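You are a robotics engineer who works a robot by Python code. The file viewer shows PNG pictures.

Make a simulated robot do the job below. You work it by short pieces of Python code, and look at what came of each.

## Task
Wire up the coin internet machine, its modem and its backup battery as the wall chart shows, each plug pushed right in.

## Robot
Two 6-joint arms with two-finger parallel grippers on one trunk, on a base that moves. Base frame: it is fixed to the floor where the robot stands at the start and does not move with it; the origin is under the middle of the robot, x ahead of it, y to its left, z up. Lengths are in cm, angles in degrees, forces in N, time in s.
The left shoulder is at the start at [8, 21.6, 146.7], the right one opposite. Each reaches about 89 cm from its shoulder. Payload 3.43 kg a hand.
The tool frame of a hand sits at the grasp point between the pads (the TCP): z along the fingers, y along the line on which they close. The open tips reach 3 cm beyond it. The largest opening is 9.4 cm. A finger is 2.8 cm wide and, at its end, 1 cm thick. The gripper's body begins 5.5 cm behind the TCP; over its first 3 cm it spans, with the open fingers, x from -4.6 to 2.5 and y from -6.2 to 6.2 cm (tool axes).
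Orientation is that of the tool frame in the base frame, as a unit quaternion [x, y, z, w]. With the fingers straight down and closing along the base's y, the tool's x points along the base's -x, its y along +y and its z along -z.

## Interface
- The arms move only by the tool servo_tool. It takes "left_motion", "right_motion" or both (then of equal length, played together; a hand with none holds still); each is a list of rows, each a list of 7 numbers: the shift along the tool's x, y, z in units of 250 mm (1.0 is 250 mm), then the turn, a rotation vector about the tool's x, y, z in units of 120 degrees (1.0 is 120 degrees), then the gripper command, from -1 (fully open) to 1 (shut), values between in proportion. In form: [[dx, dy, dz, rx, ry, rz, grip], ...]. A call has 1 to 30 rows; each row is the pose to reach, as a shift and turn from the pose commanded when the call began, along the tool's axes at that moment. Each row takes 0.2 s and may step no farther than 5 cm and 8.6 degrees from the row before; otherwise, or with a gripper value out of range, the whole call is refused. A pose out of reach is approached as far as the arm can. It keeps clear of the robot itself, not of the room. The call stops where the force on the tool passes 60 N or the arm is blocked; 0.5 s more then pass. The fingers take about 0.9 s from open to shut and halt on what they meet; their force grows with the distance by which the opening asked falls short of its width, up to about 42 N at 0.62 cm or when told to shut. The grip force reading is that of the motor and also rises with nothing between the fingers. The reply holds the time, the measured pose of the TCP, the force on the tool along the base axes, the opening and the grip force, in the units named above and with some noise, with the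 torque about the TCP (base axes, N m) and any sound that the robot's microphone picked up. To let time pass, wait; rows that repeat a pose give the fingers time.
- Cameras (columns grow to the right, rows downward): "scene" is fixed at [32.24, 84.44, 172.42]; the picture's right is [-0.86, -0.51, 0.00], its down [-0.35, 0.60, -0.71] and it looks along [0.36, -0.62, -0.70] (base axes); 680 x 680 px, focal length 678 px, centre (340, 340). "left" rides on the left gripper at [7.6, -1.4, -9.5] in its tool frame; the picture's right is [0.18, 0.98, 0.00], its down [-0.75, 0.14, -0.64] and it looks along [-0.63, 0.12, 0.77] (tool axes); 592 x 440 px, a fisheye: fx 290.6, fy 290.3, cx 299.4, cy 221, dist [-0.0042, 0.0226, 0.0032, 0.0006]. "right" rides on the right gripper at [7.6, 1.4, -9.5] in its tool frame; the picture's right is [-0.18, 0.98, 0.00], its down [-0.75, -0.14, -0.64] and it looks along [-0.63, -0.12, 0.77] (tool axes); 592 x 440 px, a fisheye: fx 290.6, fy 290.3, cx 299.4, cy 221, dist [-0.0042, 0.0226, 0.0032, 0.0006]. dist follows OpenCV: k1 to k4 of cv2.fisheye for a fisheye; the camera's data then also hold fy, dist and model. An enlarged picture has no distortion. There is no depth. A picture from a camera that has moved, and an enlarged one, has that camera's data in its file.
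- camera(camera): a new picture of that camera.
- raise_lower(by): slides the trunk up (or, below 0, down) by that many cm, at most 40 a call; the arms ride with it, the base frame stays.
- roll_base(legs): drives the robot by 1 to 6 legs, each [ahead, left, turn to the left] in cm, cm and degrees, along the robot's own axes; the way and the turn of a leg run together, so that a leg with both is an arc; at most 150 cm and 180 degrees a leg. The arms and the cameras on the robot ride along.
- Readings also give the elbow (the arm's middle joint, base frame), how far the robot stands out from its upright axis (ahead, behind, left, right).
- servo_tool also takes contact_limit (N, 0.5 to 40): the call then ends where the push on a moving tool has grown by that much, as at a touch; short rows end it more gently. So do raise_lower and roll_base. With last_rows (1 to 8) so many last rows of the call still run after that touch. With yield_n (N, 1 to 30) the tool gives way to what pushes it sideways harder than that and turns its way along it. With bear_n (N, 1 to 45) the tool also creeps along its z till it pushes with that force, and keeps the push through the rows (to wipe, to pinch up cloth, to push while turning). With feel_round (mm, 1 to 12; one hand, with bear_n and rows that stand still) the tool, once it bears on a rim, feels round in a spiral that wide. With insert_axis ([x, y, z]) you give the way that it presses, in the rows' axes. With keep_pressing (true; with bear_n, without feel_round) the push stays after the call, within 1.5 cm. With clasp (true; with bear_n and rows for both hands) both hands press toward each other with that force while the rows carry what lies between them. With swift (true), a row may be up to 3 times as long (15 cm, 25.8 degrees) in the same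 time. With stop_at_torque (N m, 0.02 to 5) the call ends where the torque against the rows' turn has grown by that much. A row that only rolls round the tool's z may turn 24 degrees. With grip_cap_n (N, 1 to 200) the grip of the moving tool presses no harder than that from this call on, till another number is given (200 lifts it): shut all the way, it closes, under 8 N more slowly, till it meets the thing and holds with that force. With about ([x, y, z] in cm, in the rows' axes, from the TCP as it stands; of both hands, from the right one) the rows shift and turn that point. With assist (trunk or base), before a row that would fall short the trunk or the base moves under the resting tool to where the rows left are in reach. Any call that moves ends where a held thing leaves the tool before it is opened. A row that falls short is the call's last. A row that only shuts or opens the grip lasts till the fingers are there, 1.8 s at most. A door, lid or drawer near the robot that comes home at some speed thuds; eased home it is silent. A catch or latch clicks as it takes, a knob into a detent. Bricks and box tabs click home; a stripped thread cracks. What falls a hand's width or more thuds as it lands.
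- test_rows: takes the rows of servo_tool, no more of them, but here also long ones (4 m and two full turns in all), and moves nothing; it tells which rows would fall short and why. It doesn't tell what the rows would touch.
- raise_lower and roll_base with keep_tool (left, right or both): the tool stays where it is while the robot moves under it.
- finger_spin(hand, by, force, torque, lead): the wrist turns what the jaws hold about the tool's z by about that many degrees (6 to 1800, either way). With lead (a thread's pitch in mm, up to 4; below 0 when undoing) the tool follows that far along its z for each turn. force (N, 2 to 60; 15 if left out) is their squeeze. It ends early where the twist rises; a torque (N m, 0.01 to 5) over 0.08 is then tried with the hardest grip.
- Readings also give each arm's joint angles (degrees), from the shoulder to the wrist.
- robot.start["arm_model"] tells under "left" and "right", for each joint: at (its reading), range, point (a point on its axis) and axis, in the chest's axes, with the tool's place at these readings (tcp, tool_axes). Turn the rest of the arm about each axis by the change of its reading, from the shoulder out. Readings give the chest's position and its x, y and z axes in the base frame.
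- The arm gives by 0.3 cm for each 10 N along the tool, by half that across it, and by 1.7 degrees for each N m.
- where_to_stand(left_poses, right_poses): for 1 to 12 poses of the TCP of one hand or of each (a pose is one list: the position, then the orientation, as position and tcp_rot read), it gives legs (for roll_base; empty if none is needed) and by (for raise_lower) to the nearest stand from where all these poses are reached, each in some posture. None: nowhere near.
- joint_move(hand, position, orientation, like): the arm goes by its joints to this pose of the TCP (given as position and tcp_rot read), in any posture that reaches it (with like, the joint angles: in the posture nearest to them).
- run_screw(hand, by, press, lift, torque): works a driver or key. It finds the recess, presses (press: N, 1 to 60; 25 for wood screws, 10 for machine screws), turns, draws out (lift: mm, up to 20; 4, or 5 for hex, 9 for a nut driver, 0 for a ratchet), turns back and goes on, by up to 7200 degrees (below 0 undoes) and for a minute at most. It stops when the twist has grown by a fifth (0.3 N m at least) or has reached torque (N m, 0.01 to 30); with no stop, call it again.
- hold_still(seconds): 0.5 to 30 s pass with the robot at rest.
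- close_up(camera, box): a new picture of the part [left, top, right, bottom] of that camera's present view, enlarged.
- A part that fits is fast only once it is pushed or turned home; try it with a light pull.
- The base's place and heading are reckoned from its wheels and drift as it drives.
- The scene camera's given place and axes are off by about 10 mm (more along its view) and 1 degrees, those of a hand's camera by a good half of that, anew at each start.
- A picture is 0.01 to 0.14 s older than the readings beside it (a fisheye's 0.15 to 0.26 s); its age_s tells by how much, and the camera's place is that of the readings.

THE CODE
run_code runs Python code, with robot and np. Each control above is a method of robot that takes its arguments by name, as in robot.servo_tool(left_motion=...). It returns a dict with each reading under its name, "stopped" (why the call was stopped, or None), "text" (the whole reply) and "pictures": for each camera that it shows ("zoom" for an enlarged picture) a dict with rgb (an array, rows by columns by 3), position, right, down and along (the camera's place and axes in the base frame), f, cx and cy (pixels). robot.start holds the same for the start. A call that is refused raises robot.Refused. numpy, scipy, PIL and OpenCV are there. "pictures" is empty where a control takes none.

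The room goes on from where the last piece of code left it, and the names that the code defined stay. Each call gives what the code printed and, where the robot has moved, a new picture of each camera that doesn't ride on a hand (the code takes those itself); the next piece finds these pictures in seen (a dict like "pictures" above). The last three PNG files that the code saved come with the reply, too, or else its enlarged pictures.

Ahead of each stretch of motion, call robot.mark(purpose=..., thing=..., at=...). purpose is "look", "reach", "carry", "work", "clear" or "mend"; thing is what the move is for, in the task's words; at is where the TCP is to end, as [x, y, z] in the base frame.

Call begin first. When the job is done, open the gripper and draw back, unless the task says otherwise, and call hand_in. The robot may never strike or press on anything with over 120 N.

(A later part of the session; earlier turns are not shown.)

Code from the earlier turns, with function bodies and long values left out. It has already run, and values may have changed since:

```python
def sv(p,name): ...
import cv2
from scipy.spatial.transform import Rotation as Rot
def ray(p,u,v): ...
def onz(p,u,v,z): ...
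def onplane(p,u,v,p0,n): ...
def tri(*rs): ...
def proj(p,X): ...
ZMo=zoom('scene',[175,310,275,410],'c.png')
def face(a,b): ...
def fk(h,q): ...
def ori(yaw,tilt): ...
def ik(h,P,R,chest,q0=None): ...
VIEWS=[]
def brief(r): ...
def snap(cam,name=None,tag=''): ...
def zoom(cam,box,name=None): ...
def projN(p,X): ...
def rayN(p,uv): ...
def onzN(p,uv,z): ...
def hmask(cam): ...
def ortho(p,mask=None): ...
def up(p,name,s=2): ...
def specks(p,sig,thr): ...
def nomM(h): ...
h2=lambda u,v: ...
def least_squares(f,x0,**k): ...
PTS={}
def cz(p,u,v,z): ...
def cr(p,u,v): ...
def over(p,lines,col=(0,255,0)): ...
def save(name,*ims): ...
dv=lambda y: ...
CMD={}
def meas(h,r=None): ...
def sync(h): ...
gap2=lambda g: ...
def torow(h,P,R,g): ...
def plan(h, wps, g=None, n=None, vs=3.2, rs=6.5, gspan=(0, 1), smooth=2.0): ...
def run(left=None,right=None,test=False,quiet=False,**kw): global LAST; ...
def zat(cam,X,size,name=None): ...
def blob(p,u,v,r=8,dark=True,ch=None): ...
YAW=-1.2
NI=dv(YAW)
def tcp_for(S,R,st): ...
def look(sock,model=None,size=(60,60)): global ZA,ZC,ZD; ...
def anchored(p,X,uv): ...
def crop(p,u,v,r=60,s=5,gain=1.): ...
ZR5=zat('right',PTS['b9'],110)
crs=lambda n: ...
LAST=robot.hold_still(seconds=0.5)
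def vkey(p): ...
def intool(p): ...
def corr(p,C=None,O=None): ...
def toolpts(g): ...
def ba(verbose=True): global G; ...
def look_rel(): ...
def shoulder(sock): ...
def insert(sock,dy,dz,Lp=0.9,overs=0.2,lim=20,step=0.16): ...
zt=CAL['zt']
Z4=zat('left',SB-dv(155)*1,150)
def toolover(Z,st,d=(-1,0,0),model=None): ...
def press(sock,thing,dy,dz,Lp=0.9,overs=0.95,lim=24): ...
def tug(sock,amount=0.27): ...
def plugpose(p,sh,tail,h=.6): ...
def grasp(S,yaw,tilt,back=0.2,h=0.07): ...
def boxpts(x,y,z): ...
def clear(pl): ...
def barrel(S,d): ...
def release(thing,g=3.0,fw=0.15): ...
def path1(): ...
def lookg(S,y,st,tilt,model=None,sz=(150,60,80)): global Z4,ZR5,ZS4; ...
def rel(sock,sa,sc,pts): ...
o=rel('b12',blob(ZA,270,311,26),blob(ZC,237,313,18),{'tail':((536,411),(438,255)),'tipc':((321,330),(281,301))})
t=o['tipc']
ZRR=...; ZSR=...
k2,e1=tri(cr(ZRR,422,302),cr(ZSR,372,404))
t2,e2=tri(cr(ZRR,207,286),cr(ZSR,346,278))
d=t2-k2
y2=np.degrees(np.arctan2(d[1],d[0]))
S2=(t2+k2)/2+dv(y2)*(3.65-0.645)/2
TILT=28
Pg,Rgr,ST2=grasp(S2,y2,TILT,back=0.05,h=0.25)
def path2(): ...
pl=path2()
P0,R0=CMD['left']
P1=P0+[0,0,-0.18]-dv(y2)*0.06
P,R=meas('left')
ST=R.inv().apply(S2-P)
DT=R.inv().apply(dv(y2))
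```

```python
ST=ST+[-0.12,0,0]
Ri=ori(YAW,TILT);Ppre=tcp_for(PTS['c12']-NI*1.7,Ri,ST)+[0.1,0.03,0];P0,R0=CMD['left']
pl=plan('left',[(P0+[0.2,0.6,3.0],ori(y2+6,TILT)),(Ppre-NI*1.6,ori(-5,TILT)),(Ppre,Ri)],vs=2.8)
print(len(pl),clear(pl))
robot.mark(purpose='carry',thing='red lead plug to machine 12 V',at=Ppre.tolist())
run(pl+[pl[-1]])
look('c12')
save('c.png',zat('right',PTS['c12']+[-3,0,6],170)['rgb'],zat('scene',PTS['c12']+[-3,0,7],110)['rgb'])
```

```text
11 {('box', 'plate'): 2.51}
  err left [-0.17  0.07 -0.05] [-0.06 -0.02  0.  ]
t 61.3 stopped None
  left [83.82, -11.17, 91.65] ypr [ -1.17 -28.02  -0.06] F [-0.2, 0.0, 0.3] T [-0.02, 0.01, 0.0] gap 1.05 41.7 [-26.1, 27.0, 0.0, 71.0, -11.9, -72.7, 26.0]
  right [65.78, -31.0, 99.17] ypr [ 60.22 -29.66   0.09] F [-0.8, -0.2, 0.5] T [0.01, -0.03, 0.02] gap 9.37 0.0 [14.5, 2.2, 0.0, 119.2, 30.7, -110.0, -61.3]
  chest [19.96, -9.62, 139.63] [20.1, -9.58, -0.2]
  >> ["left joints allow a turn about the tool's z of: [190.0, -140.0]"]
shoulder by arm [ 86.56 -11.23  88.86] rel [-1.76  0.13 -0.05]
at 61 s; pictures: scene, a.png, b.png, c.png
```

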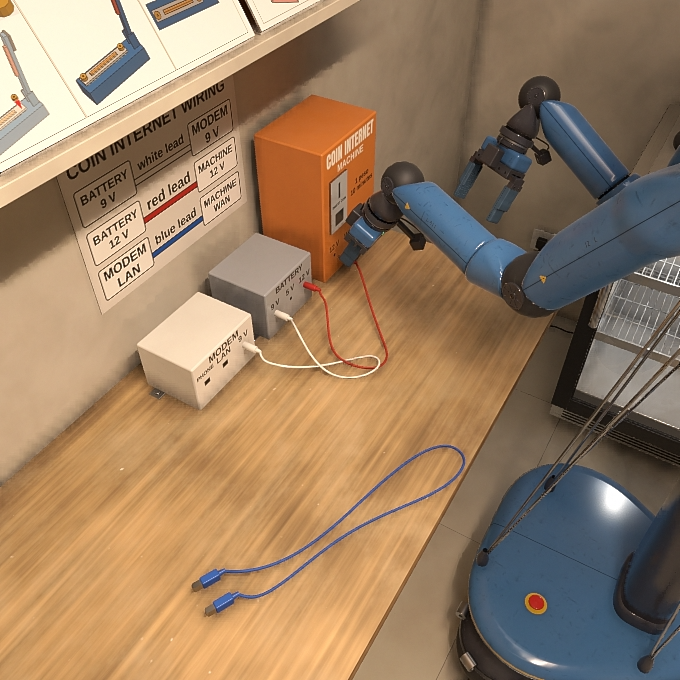

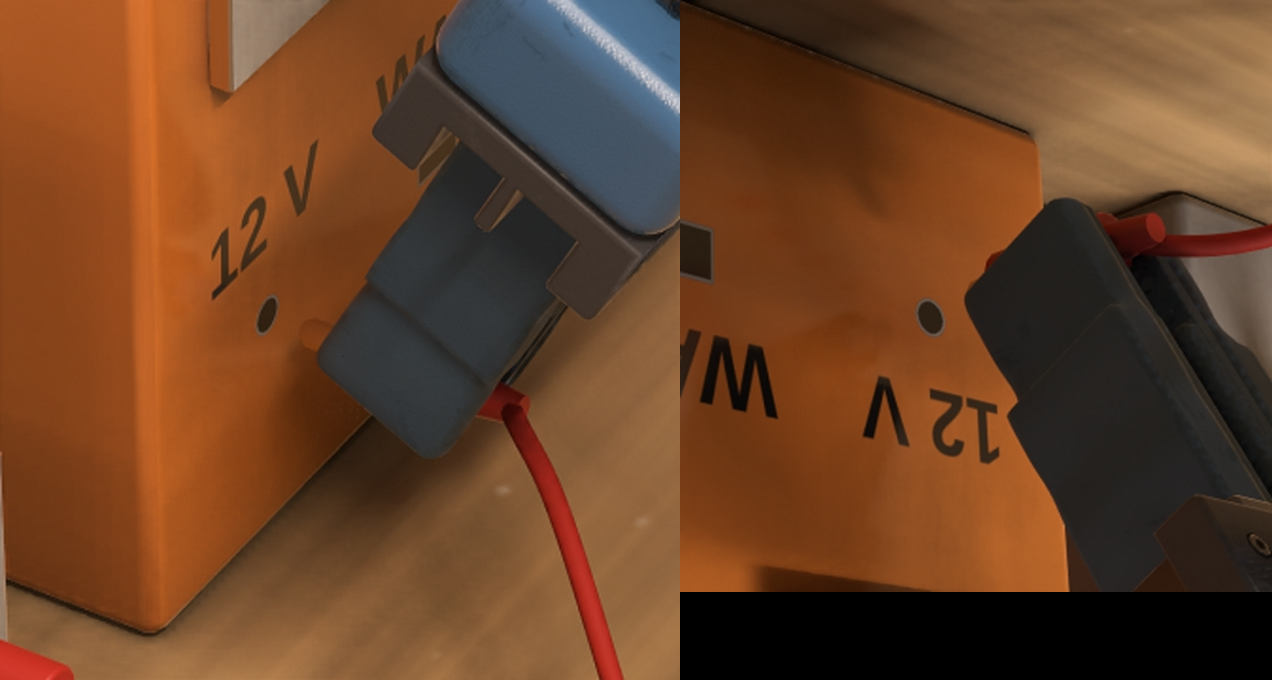

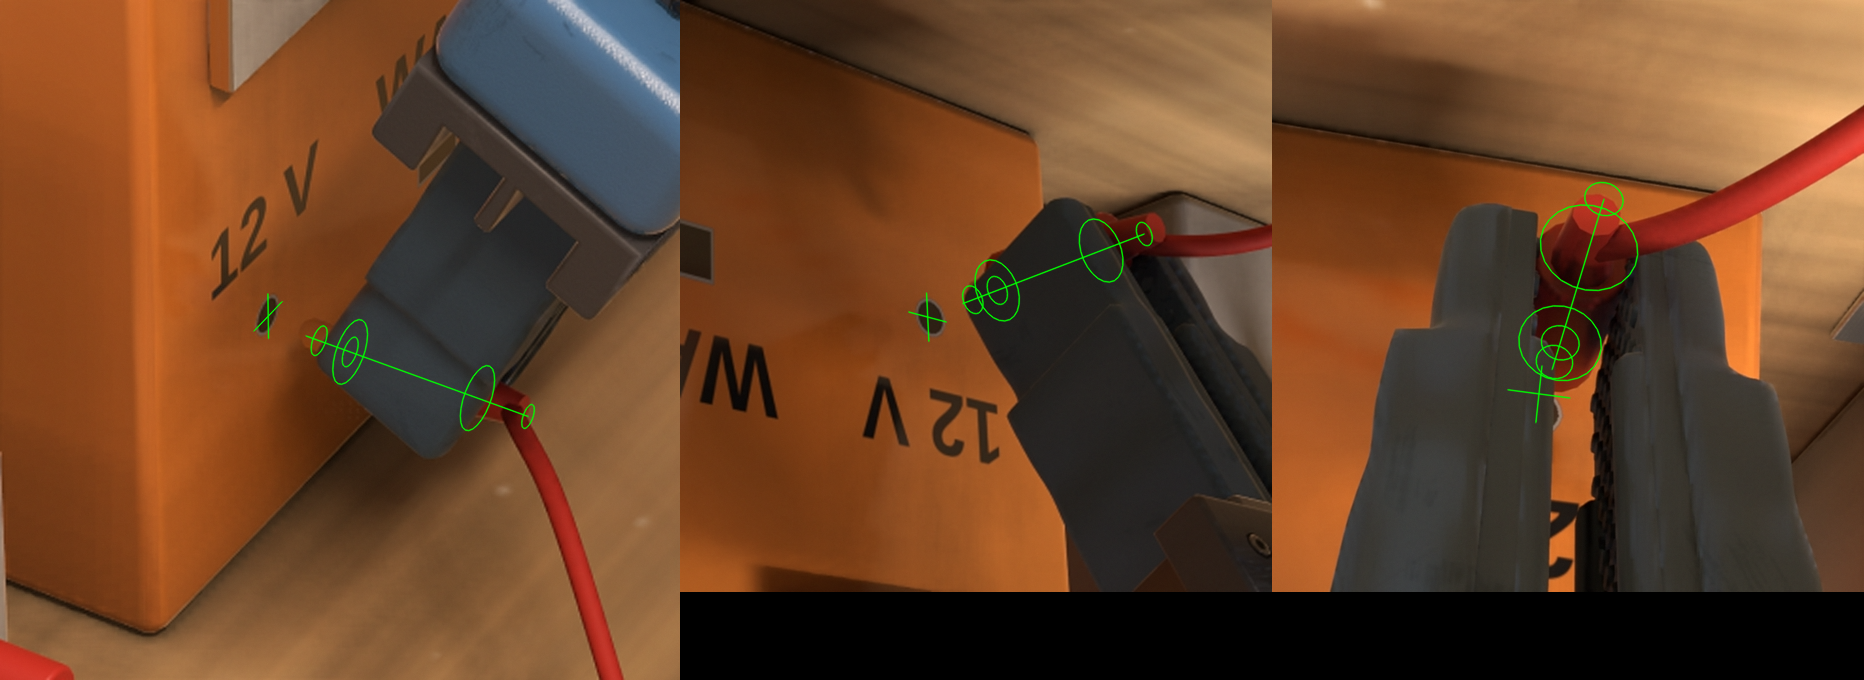

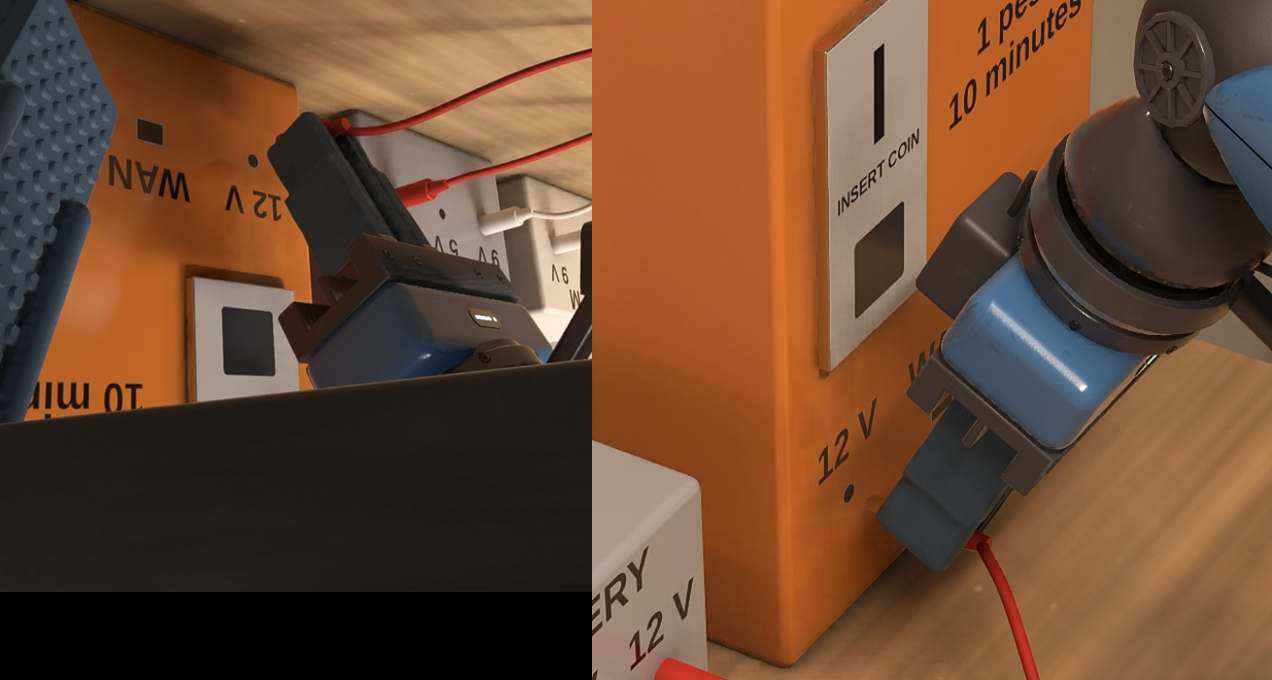

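```python
sa=blob(ZA,267,315,26);sc=blob(ZC,250,317,24)
o=rel('c12',sa,sc,{'tail':((524,407),(474,227))})
qa=anchored(ZA,PTS['c12'],sa);Z=Rot.from_euler('z',-YAW,degrees=True)
for x in(-1.0,-1.1,-1.2): print(Z.apply(onplane(qa,316,334,PTS['c12']+NI*x,NI)-PTS['c12']))
print(shoulder('c12'))
save('a.png',crop(ZA,316,334,40,5,1.5),crop(ZA,524,407,40),crop(ZC,474,227,40),crop(ZD,285,400,40,5,1.6))
Lc=[v for v in VIEWS if v['cam']=='left'][-1];up(Lc,'b.png')
```

```text
tail [-5.46  0.1  -0.03] [0.16, 0.16]
[-1.   -0.05 -0.07]
[-1.1   0.12  0.07]
[-1.2   0.28  0.22]
[-1.77  0.1  -0.05]
at 61 s; pictures: a.png, b.png
```

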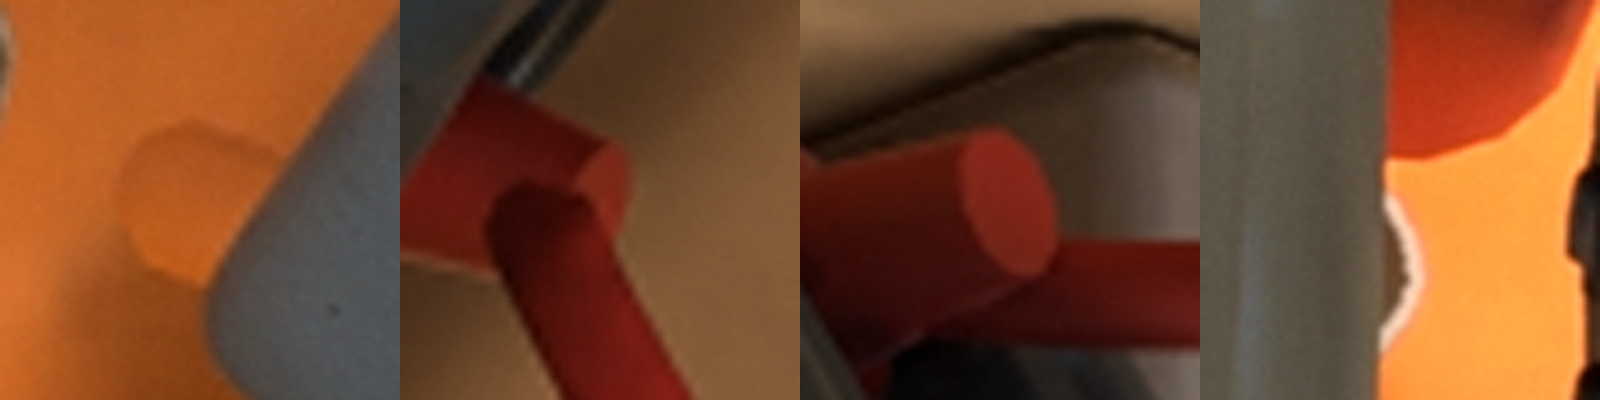

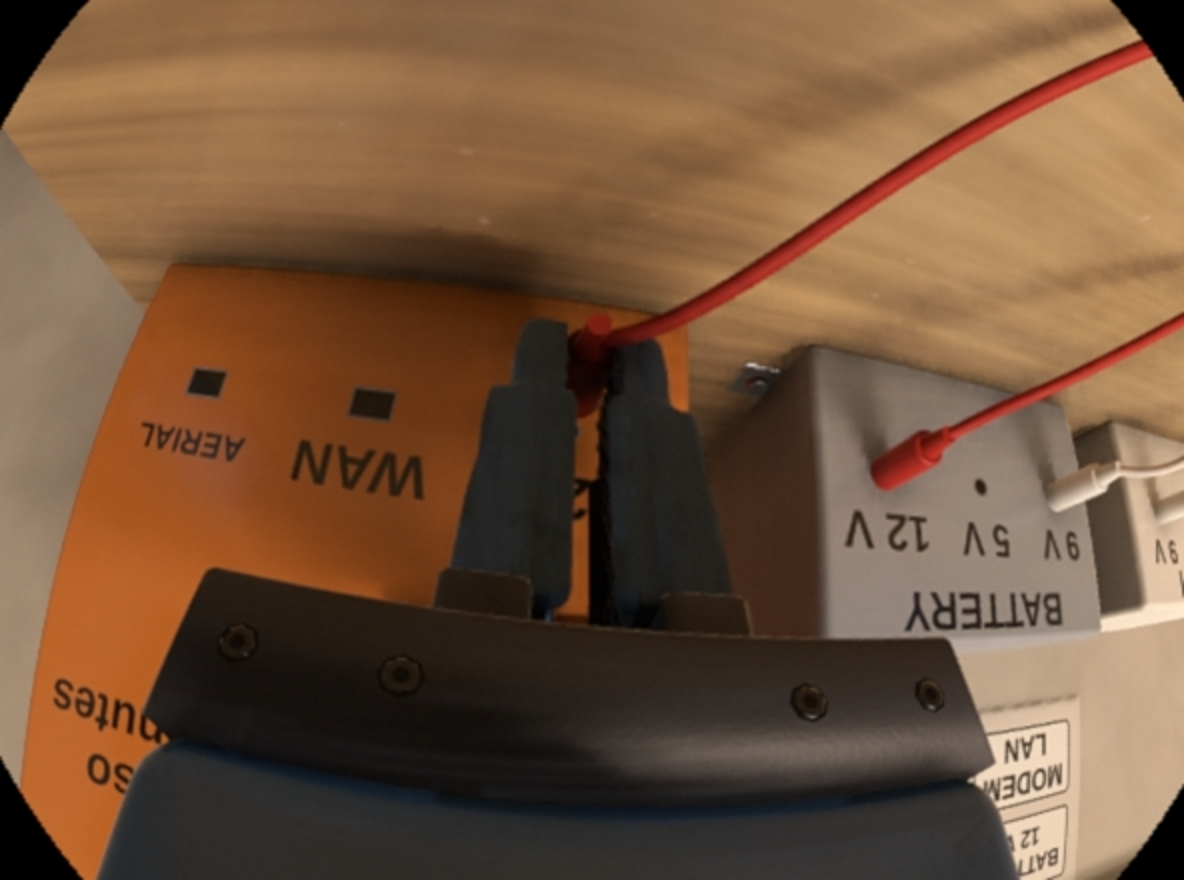

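```python
s,heard=press('c12','red lead plug into machine 12 V',-0.12,0.03,overs=1.0)
if heard and s[0]>-0.25 and LAST['stopped'] is None: tug('c12',0.25)
look('c12')
ZB3=zoom('scene',[175,545,265,635]);save('c.png',ZB3['rgb'])
```

```text
err left [-0.96  0.08  0.03] [0.18 1.18 0.06]
t 64.1 stopped None
  left [85.79, -11.34, 91.76] ypr [ -1.22 -26.82   0.17] F [-22.3, 1.1, 3.0] T [0.04, 0.5, 0.08] gap 1.04 42.4 [-25.1, 31.6, 0.0, 63.3, -11.4, -70.9, 25.6]
  right [65.58, -31.03, 99.3] ypr [ 60.31 -29.74  -0.26] F [-0.2, 0.0, 0.1] T [0.02, 0.02, 0.0] gap 9.37 0.0 [14.5, 2.2, 0.0, 119.2, 30.7, -110.0, -61.3]
  chest [19.4, -9.48, 139.53] [20.07, -9.57, -0.2]
  >> ["left joints allow a turn about the tool's z of: [190.0, -140.0]", 'heard: snap']
shoulder [ 0.15 -0.02  0.01]
  err left [ 0.1   0.08 -0.11] [-0.06 -0.02  0.  ]
t 65.2 stopped None
  left [85.64, -11.31, 91.62] ypr [ -1.17 -28.02  -0.06] F [2.8, 1.5, -1.8] T [-0.02, 0.02, 0.05] gap 1.05 42.3 [-25.4, 29.9, 0.0, 66.3, -11.9, -70.8, 25.9]
  right [65.92, -31.09, 99.15] ypr [ 60.23 -29.75   0.02] F [1.0, 0.0, -0.7] T [0.0, 0.01, -0.02] gap 9.37 0.0 [14.5, 2.2, 0.0, 119.2, 30.7, -110.0, -61.3]
  chest [20.04, -9.52, 139.69] [20.13, -9.57, -0.2]
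  >> ["left joints allow a turn about the tool's z of: [190.0, -140.0]"]
after pull [ 0.06 -0.   -0.08]
shoulder by arm [ 88.38 -11.37  88.83] rel [ 0.06 -0.01 -0.08]
at 65 s; pictures: scene, a.png, b.png, c.png
```

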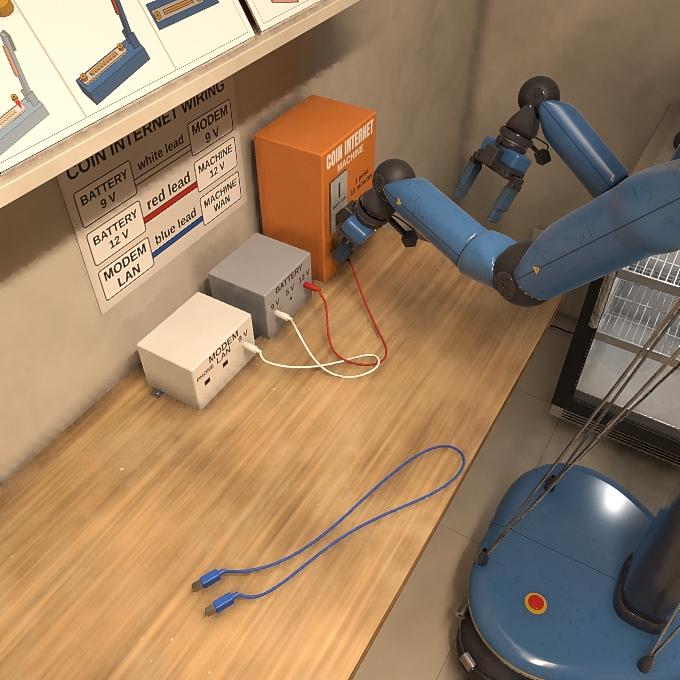

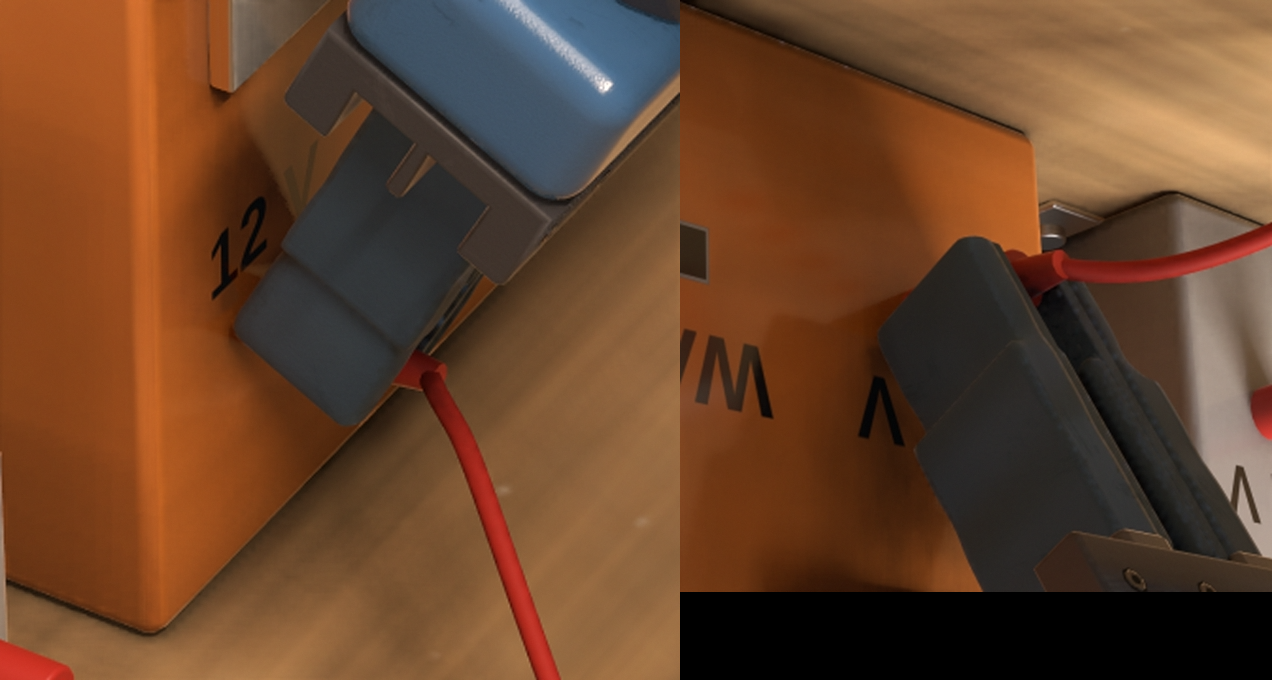

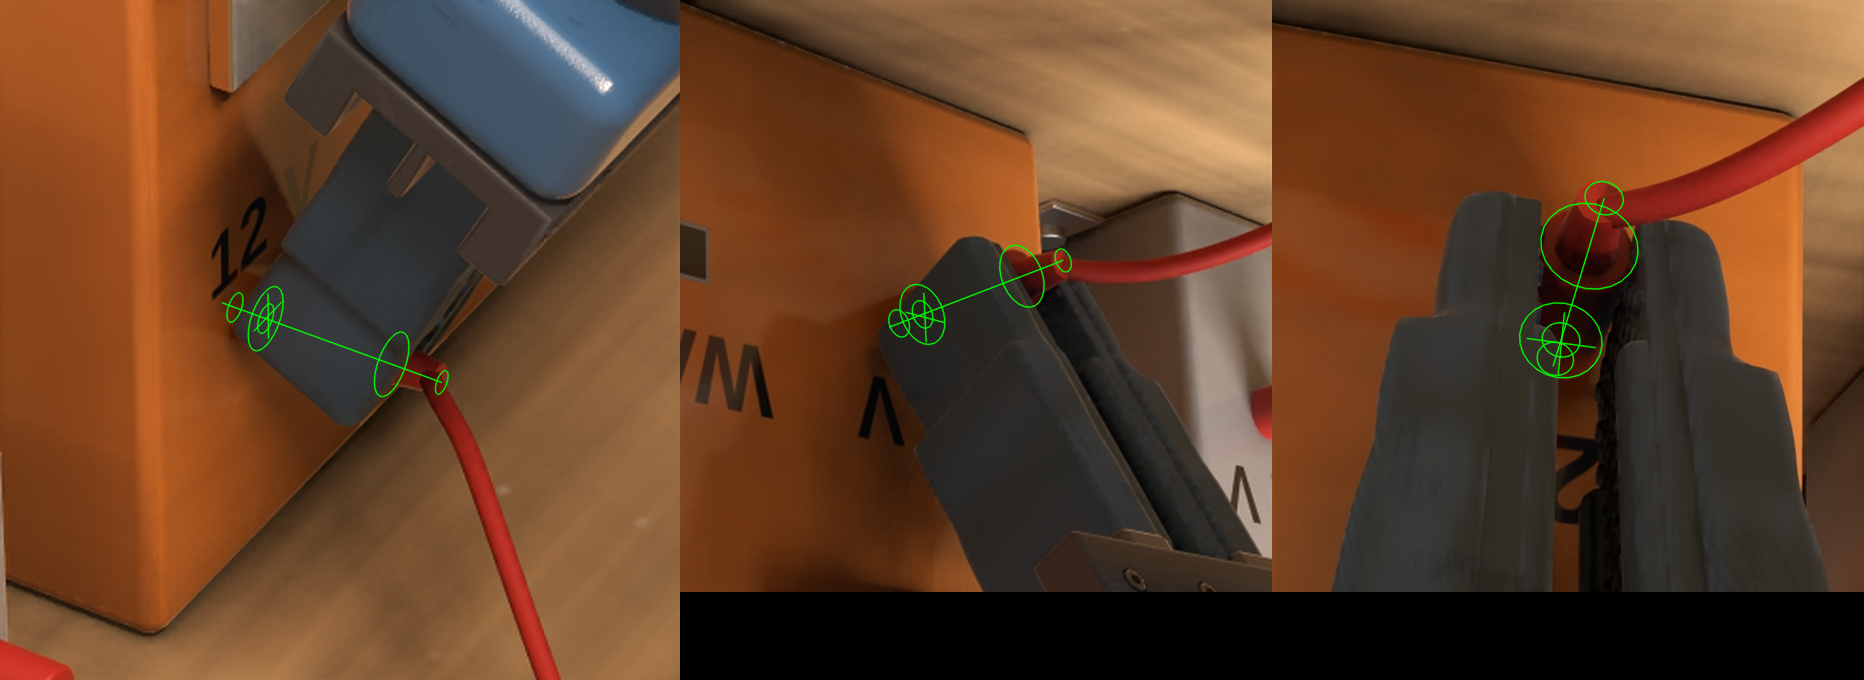

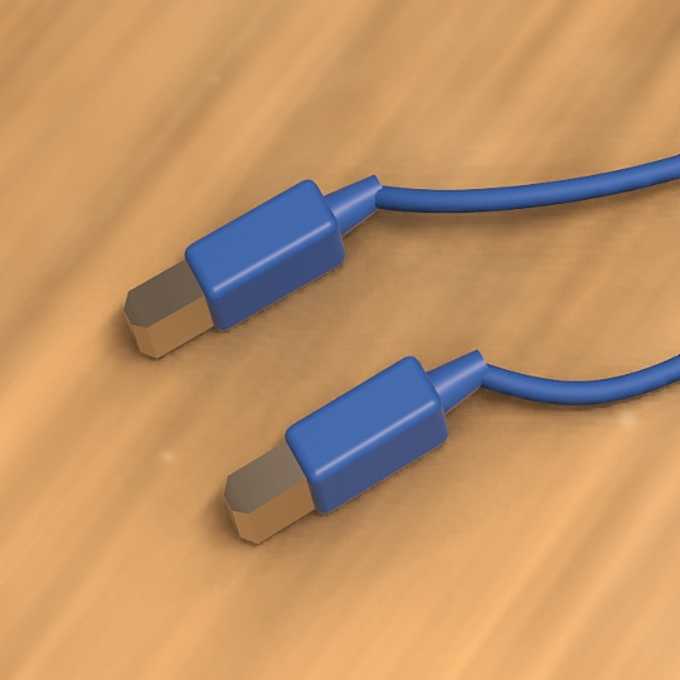

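```python
def netplug(S,d,W=1.5,H=1.3,L=2.7,w=1.17,h=0.85,l=1.45,Lt=1.1):
    d=np.array(d,float);d/=np.linalg.norm(d);a=np.cross([0,0,1],d);a/=np.linalg.norm(a);b=np.cross(d,a)
    rc=lambda s,W,H:np.array([S+d*s+a*W/2*i+b*H/2*j for i,j in((1,1),(1,-1),(-1,-1),(-1,1),(1,1))])
    out=[]
    for r0,r1 in((rc(0,W,H),rc(-L,W,H)),(rc(0,w,h),rc(l,w,h))): out+=[r0,r1]+[np.array([r0[i],r1[i]]) for i in range(4)]
    return out+[np.array([S+d*l,S-d*(L+Lt)])]
for pts in ([(137,332),(379,190)],[(237,517),(484,366)]):
    X=np.array([cz(ZB3,u,v,zt+.65) for u,v in pts]);d=X[0]-X[1];print(X,np.linalg.norm(d),np.degrees(np.arctan2(d[1],d[0])))
def bluepose(p,tip,tail):
    X=np.array([cz(p,*uv,zt+.65) for uv in(tip,tail)]);d=X[0]-X[1];y=float(np.degrees(np.arctan2(d[1],d[0])));return X[1]+dv(y)*3.65,y
Sb1,yb1=bluepose(ZB3,(137,332),(379,190));Sb2,yb2=bluepose(ZB3,(237,517),(484,366))
im=over(ZB3,netplug(Sb1,dv(yb1),L=2.62,Lt=1.03,l=1.2)+netplug(Sb2,dv(yb2),L=2.62,Lt=1.03,l=1.2))
save('a.png',cv2.resize(im[120:600,80:560],None,fx=2,fy=2,interpolation=cv2.INTER_CUBIC))
q=corr(ZMo);c=np.array([onplane(q,u,v,PTS['mLAN'],NI) for u,v in[(325,369),(357,335),(360.5,360),(328,393)]]);print(c-PTS['mLAN'])
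```

```text
[[70.44 57.23 84.53]
 [68.33 52.92 84.53]] 4.799330314743667 63.86564945688384
[[66.82 59.01 84.53]
 [64.71 54.67 84.53]] 4.820392093144872 64.03825124408347
[[ 0.01  0.64  0.41]
 [-0.01 -0.66  0.48]
 [-0.01 -0.63 -0.4 ]
 [ 0.01  0.69 -0.41]]
at 65 s; pictures: a.png
```

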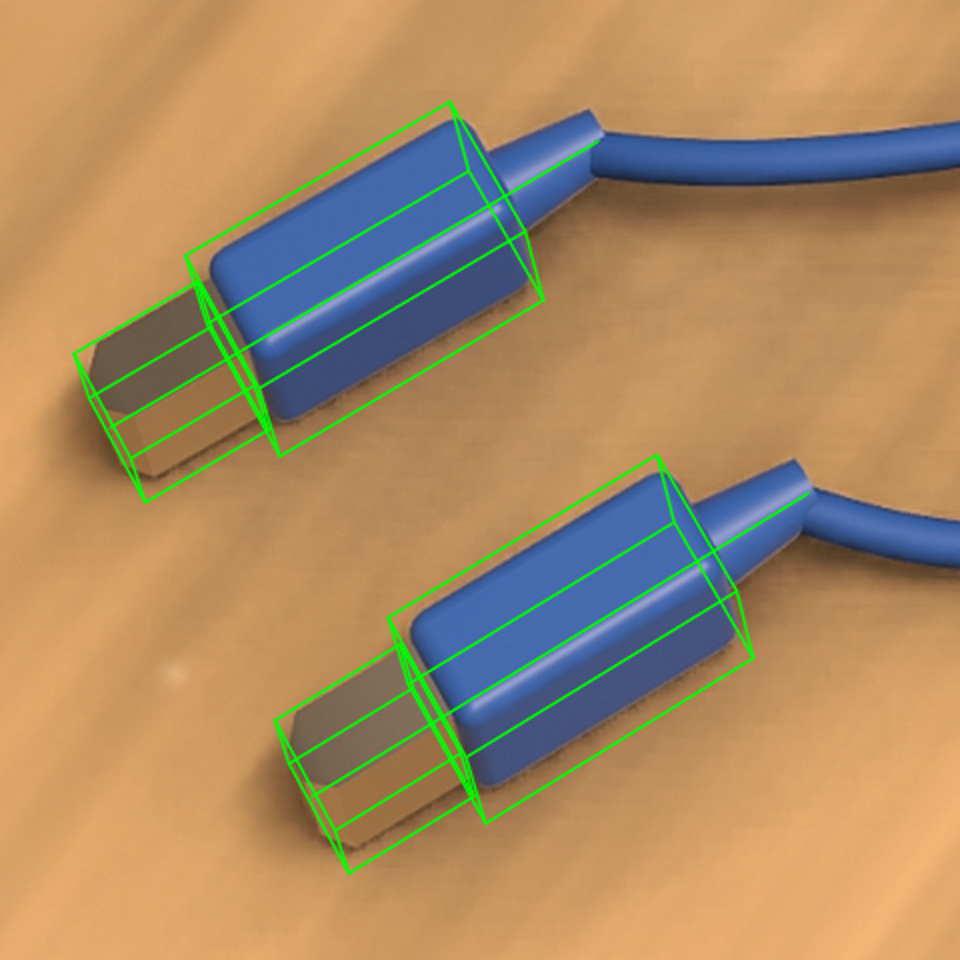

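```python
_net=netplug
def netplug(S,d): return _net(S,d,W=1.4,H=1.15,L=2.5,w=1.1,h=.75,l=1.3,Lt=1.0)
def bluepose(p,tip,tail):
    X=np.array([cz(p,*uv,zt+.6) for uv in(tip,tail)]);d=X[0]-X[1];y=float(np.degrees(np.arctan2(d[1],d[0])));print(np.linalg.norm(d));return X[1]+dv(y)*3.5,y
Sb1,yb1=bluepose(ZB3,(137,332),(379,189));Sb2,yb2=bluepose(ZB3,(237,517),(484,365));print(Sb1,yb1)
TILT=15
Pg,Rgr,STb=grasp(Sb1,yb1,TILT,back=0.3,h=0.35)
def path3():
    P0,R0=CMD['left']
    return plan('left',[(P0+[-1.8,0,3.8],R0),((80,-4,97),ori(6,27)),(Pg+[0,-3,6.5],ori(yb1-4,TILT+1)),(Pg+[0,0,3],Rgr),(Pg,Rgr)],vs=3.7)
pl=path3();print(len(pl),clear(pl));run(pl,test=True)
release('red lead plug in machine 12 V',g=3.2,fw=0.1)
robot.mark(purpose='reach',thing='blue lead, first plug',at=Pg.tolist())
pl=path3();run(pl+[pl[-1]]*2)
lookg(Sb1,yb1,STb,TILT,netplug,sz=(150,80,50))
P,R=meas('left');ST=R.inv().apply(Sb1-P);DT=R.inv().apply(dv(yb1))
save('b.png',zat('scene',PTS['c12']-NI*1.5,50)['rgb'],toolover(Z4,ST,DT,netplug),Z4['rgb'])
```

```text
4.810977466413254
4.83187122649361
[69.89 56.03 84.48] 64.07262054846574
23 {('box', 'machine'): 1.97, ('box', 'plate'): 1.47}
every row is in reach
  >> ["left joints allow a turn about the tool's z of: [190.0, -140.0]"]
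gap 3.16 [0.4, 0.0, 0.3]
  err left [-0.13 -0.07  0.07] [0.06 0.25 0.17]
t 71.6 stopped None
  left [68.7, 53.79, 87.55] ypr [ 64.17 -14.94   0.26] F [-0.4, -1.0, -0.1] T [-0.03, 0.0, -0.03] gap 3.16 0.2 [44.2, 30.3, 0.0, 61.1, -5.4, -77.3, 20.6]
  right [65.82, -30.99, 99.17] ypr [ 60.23 -29.75   0.02] F [-0.2, -0.3, 0.0] T [-0.03, -0.03, 0.03] gap 9.37 0.1 [14.5, 2.2, 0.0, 119.2, 30.7, -110.0, -61.3]
  chest [19.99, -9.54, 139.59] [20.1, -9.58, -0.2]
  >> ["left joints allow a turn about the tool's z of: [190.0, -150.0]"]
shoulder in tool by arm [-1.66 -0.11  3.62] want [-1.56  0.    3.52]
at 72 s; pictures: scene, a.png, b.png
```

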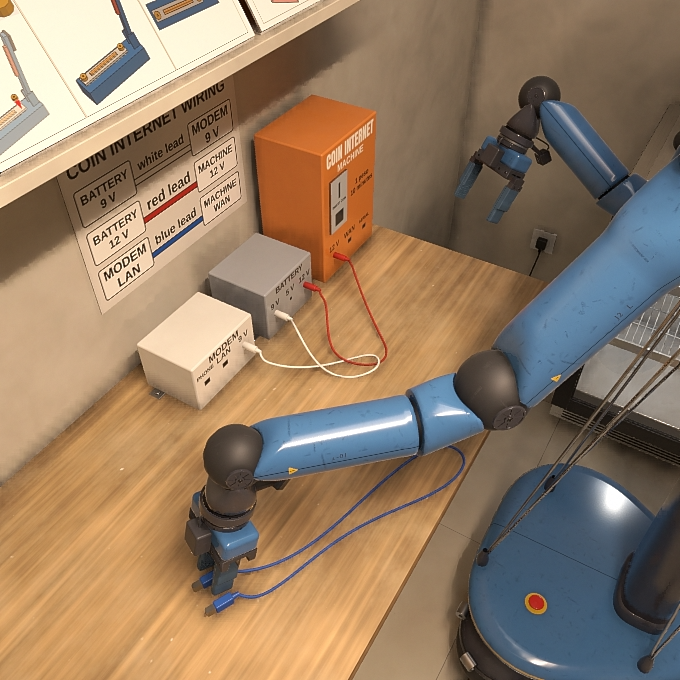

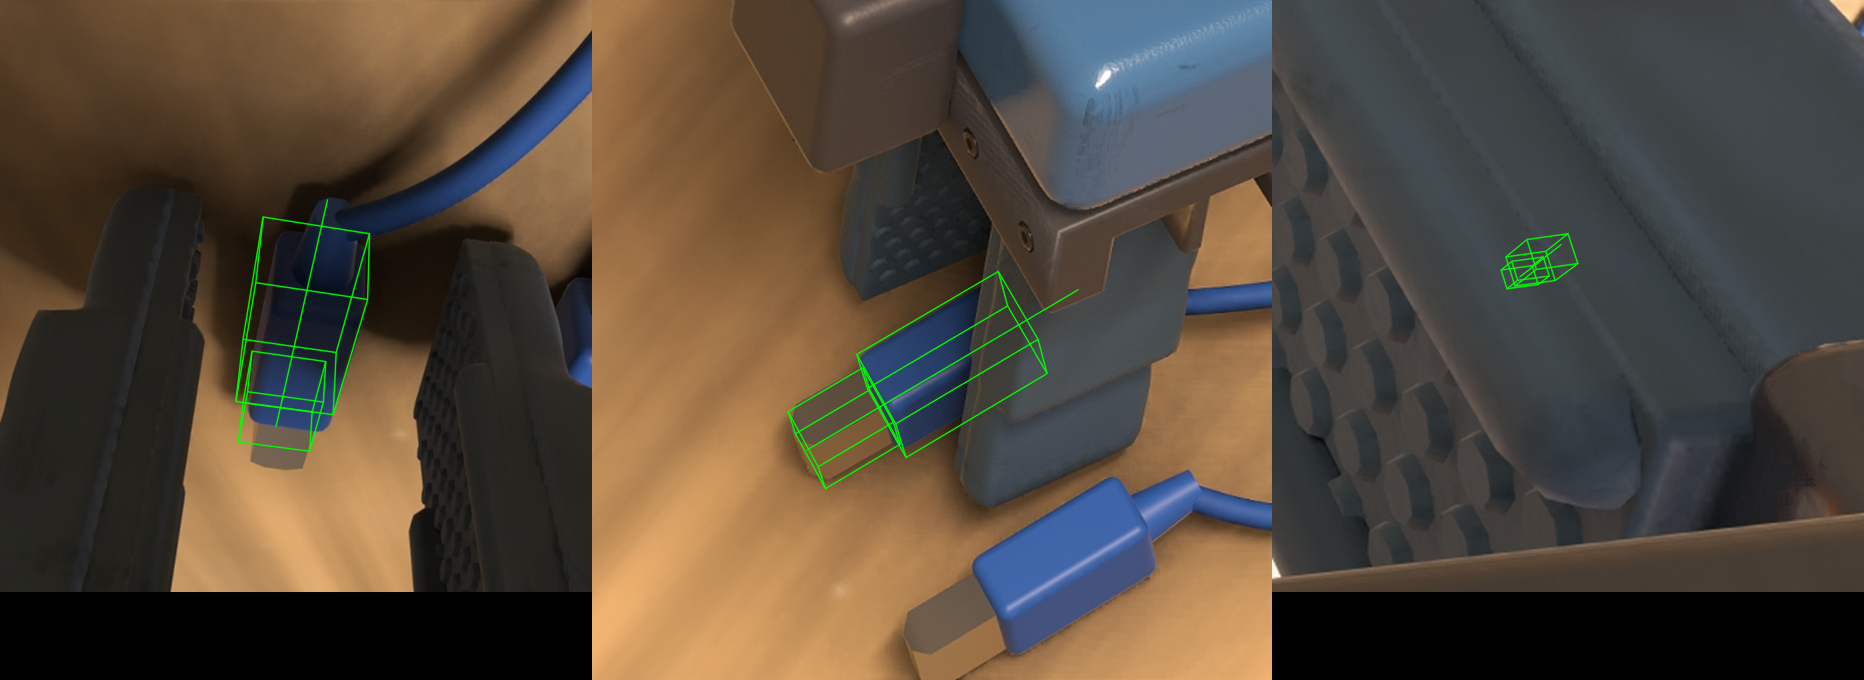

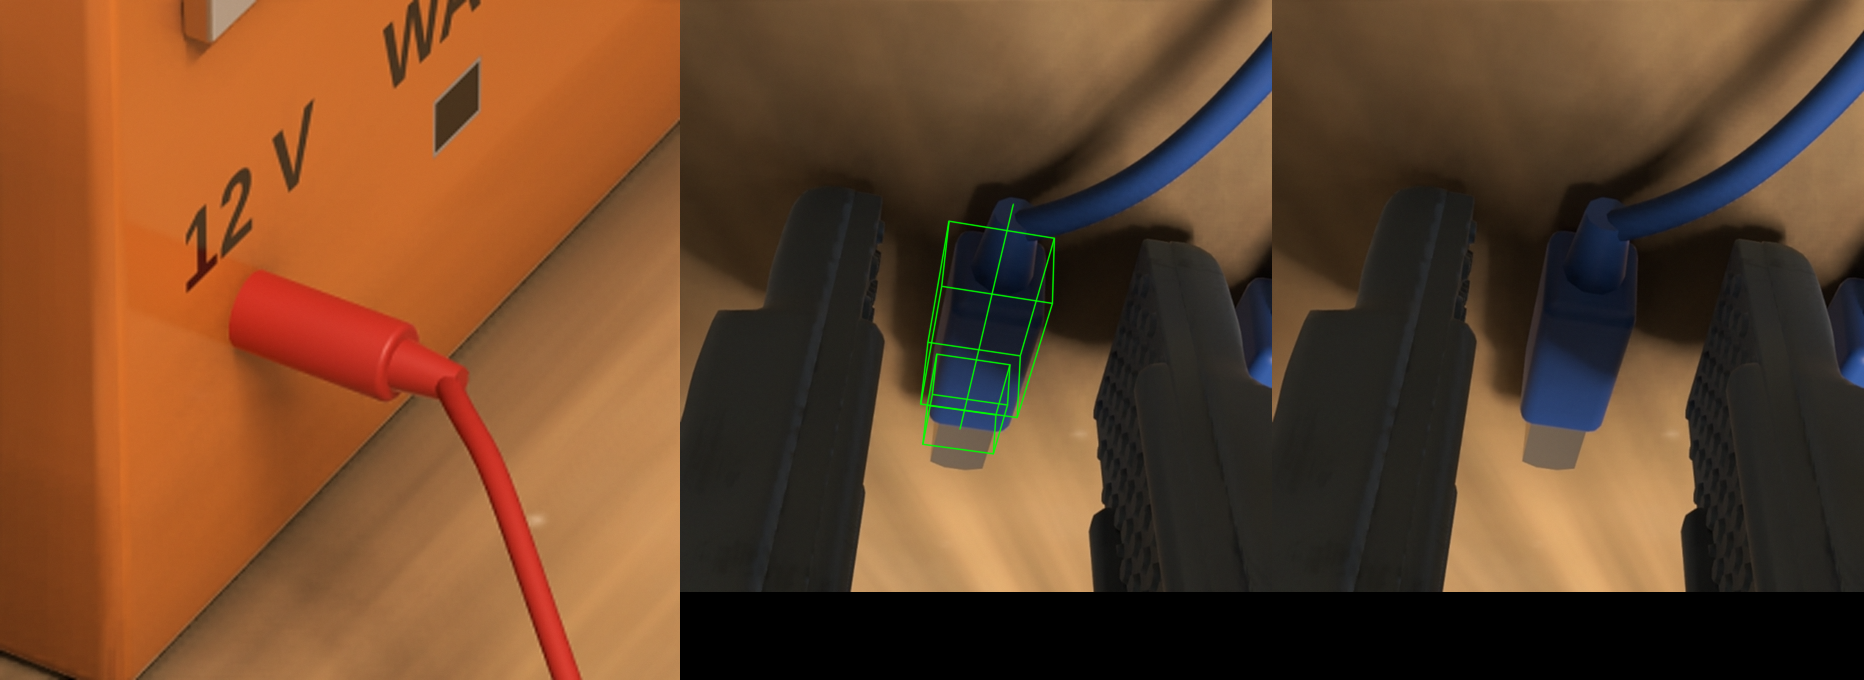

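```python
Z6=zat('left',Sb1-dv(yb1)*1.2,90);Z7=zat('left',Sb2-dv(yb1)*1.2,110)
Z8=zat('scene',Sb2-dv(yb2)*1.0,45);Z9=zat('scene',PTS['mLAN'],30);Z10=zat('right',PTS['cWAN'],40)
def netside(S,d): return _net(S,d,W=1.2,H=1.55,L=2.55,w=.82,h=1.17,l=1.3,Lt=1.0)
def bluepose(p,tip,tail,h):
    X=np.array([cz(p,*uv,zt+h) for uv in(tip,tail)]);d=X[0]-X[1];y=float(np.degrees(np.arctan2(d[1],d[0])));print(np.linalg.norm(d));return X[1]+dv(y)*3.55,y
Sb1,yb1=bluepose(ZB3,(137,332),(379,189),.78);Sb2,yb2=bluepose(ZB3,(237,517),(484,365),.78)
save('a.png',np.clip(Z6['rgb']*1.7,0,255),Z8['rgb'],Z7['rgb'])
save('b.png',over(Z6,netside(Sb1,dv(yb1))),over(Z8,netside(Sb2,dv(yb2))))
rect=lambda n,w,h:[[PTS[n]+np.cross([0,0,1],NI)*i*w/2+[0,0,j*h/2] for i,j in((1,1),(1,-1),(-1,-1),(-1,1),(1,1))]]
save('c.png',over(Z9,rect('mLAN',1.25,.9)),over(Z10,rect('cWAN',1.25,.9)))
```

```text
4.801057984827223
4.821908665248632
at 72 s; pictures: a.png, b.png, c.png
```

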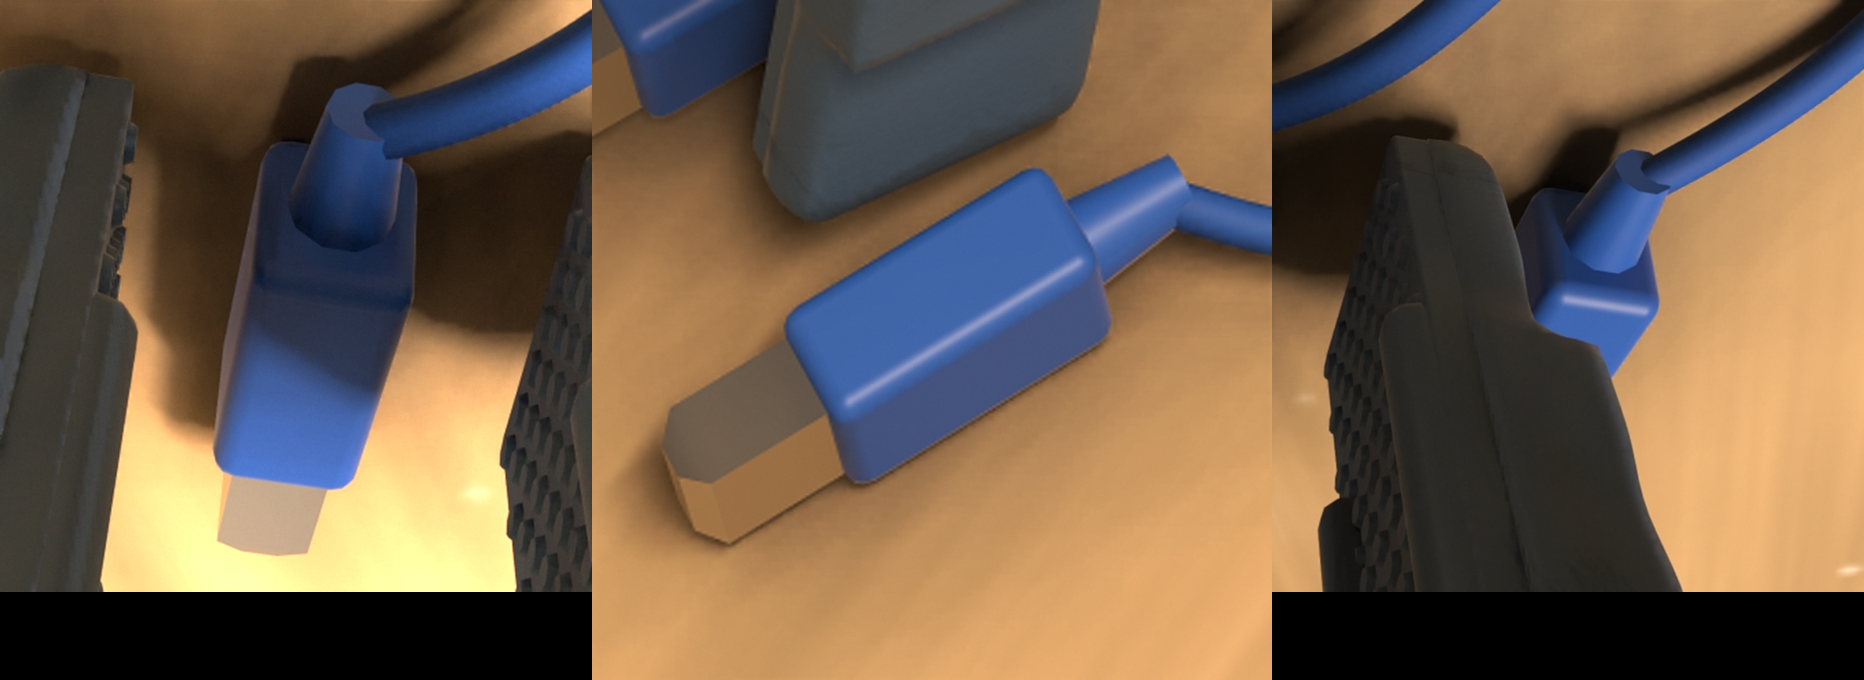

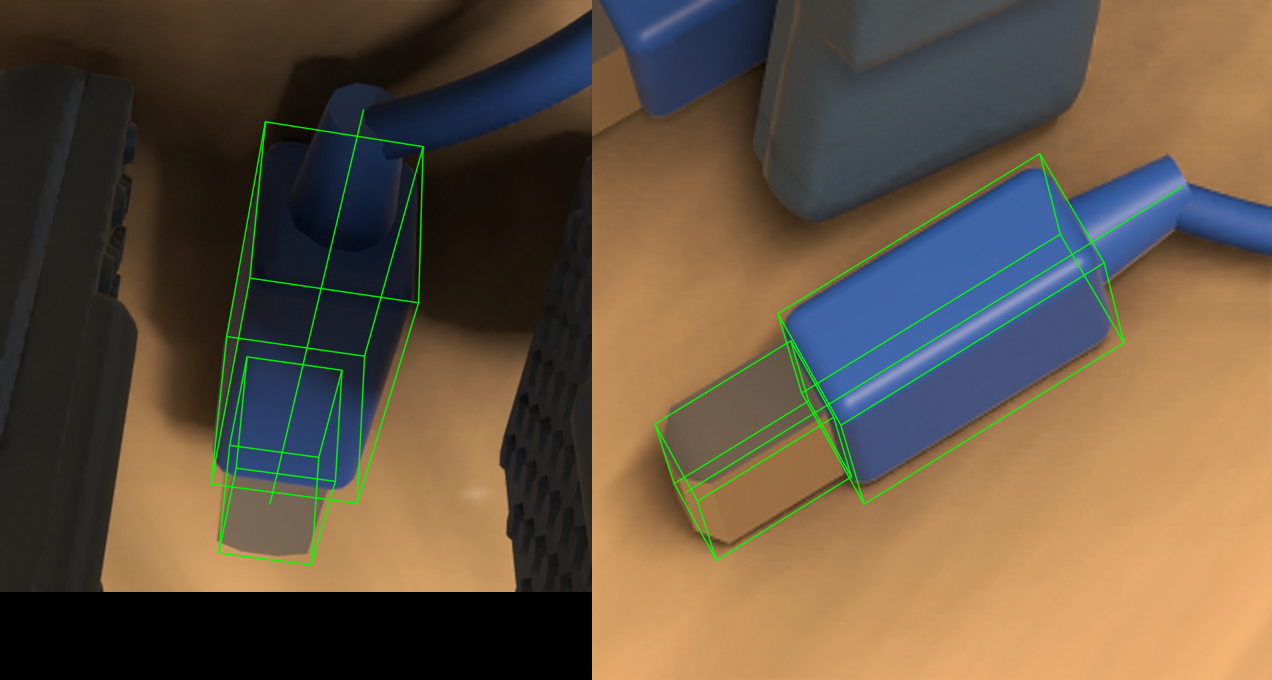

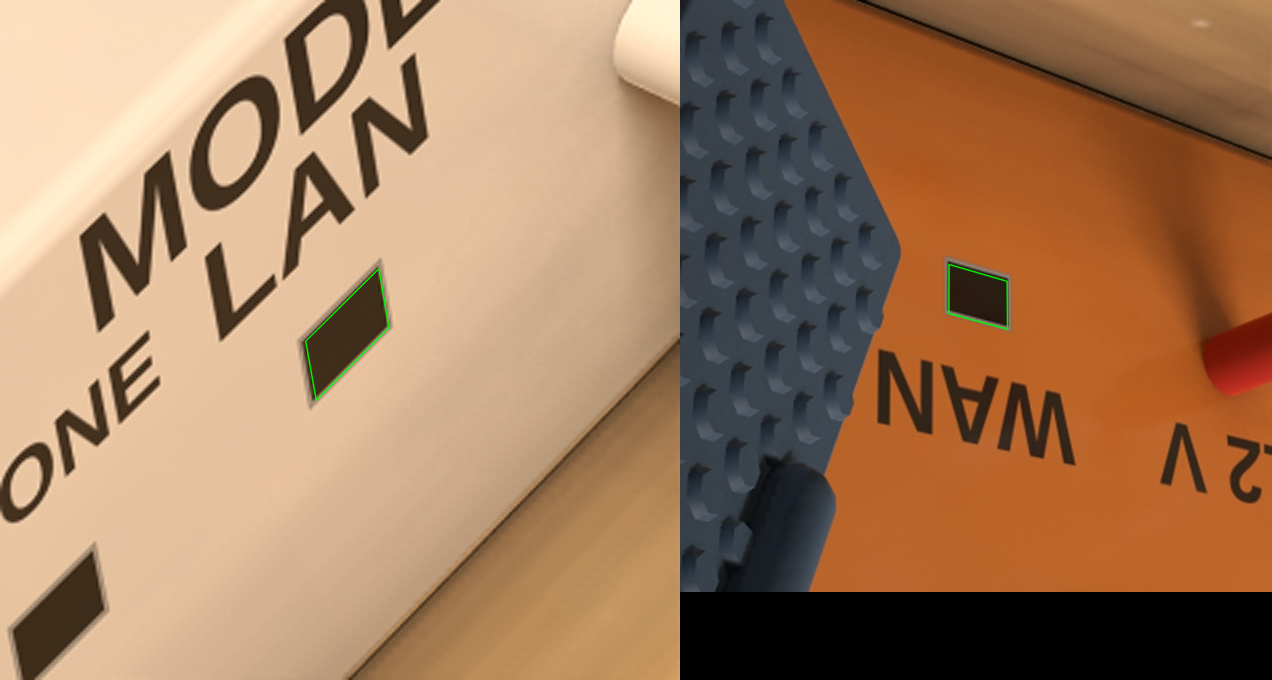

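```python
def tippath(S,y,R,side,gap,uh,s=-1.45):
    a=np.cross([0,0,1],dv(y))*side   # way of the fall: +1 left, -1 right
    c=np.array([1.39,-side*gap/2,2.99])
    return [(np.array([S[0],S[1],zt])+dv(y)*s+a*u+[0,0,h]-R.apply(c),R,gap2(gap)) for u,h in uh]
UH=[(-1.1,0.8),(-0.75,1.02),(-0.45,1.25),(-0.15,1.45),(0.15,1.58),(0.45,1.64),(0.75,1.64),(1.0,1.62),(1.0,1.62)]
P0,R0=CMD['left'];bias=P0-meas('left')[0];bias[2]=0
pl=[(P+bias*.5,R,g) for P,R,g in tippath(Sb1,yb1,R0,-1,3.2,UH)]
pl=[((P0+pl[0][0])/2+dv(yb1)*.2,R0,pl[0][2])]+pl
robot.mark(purpose='work',thing='blue lead, first plug: tip it onto its flat side',at=pl[-1][0].tolist())
run(pl)
snap('left');c=Sb1-dv(yb1)*1.2+dv(yb1-90)*1.2
Z6=zat('left',c,150);Z8=zat('scene',c,70);save('a.png',np.clip(Z6['rgb']*1.4,0,255),Z8['rgb'])
```

```text
err left [ 0.06 -0.05 -0.03] [0.13 0.16 0.06]
t 73.8 stopped None
  left [71.91, 54.2, 88.72] ypr [ 64.08 -15.05   0.21] F [0.1, 0.8, 1.3] T [-0.03, 0.03, -0.02] gap 3.16 0.3 [42.3, 36.0, 0.0, 53.6, -5.9, -75.7, 22.7]
  right [65.82, -31.0, 99.16] ypr [ 60.23 -29.75   0.02] F [0.5, 0.1, -0.2] T [0.01, -0.03, 0.02] gap 9.37 0.1 [14.5, 2.2, 0.0, 119.2, 30.7, -110.0, -61.3]
  chest [20.0, -9.55, 139.59] [20.1, -9.58, -0.2]
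  >> ["left joints allow a turn about the tool's z of: [190.0, -150.0]"]
at 74 s; pictures: scene, a.png
```

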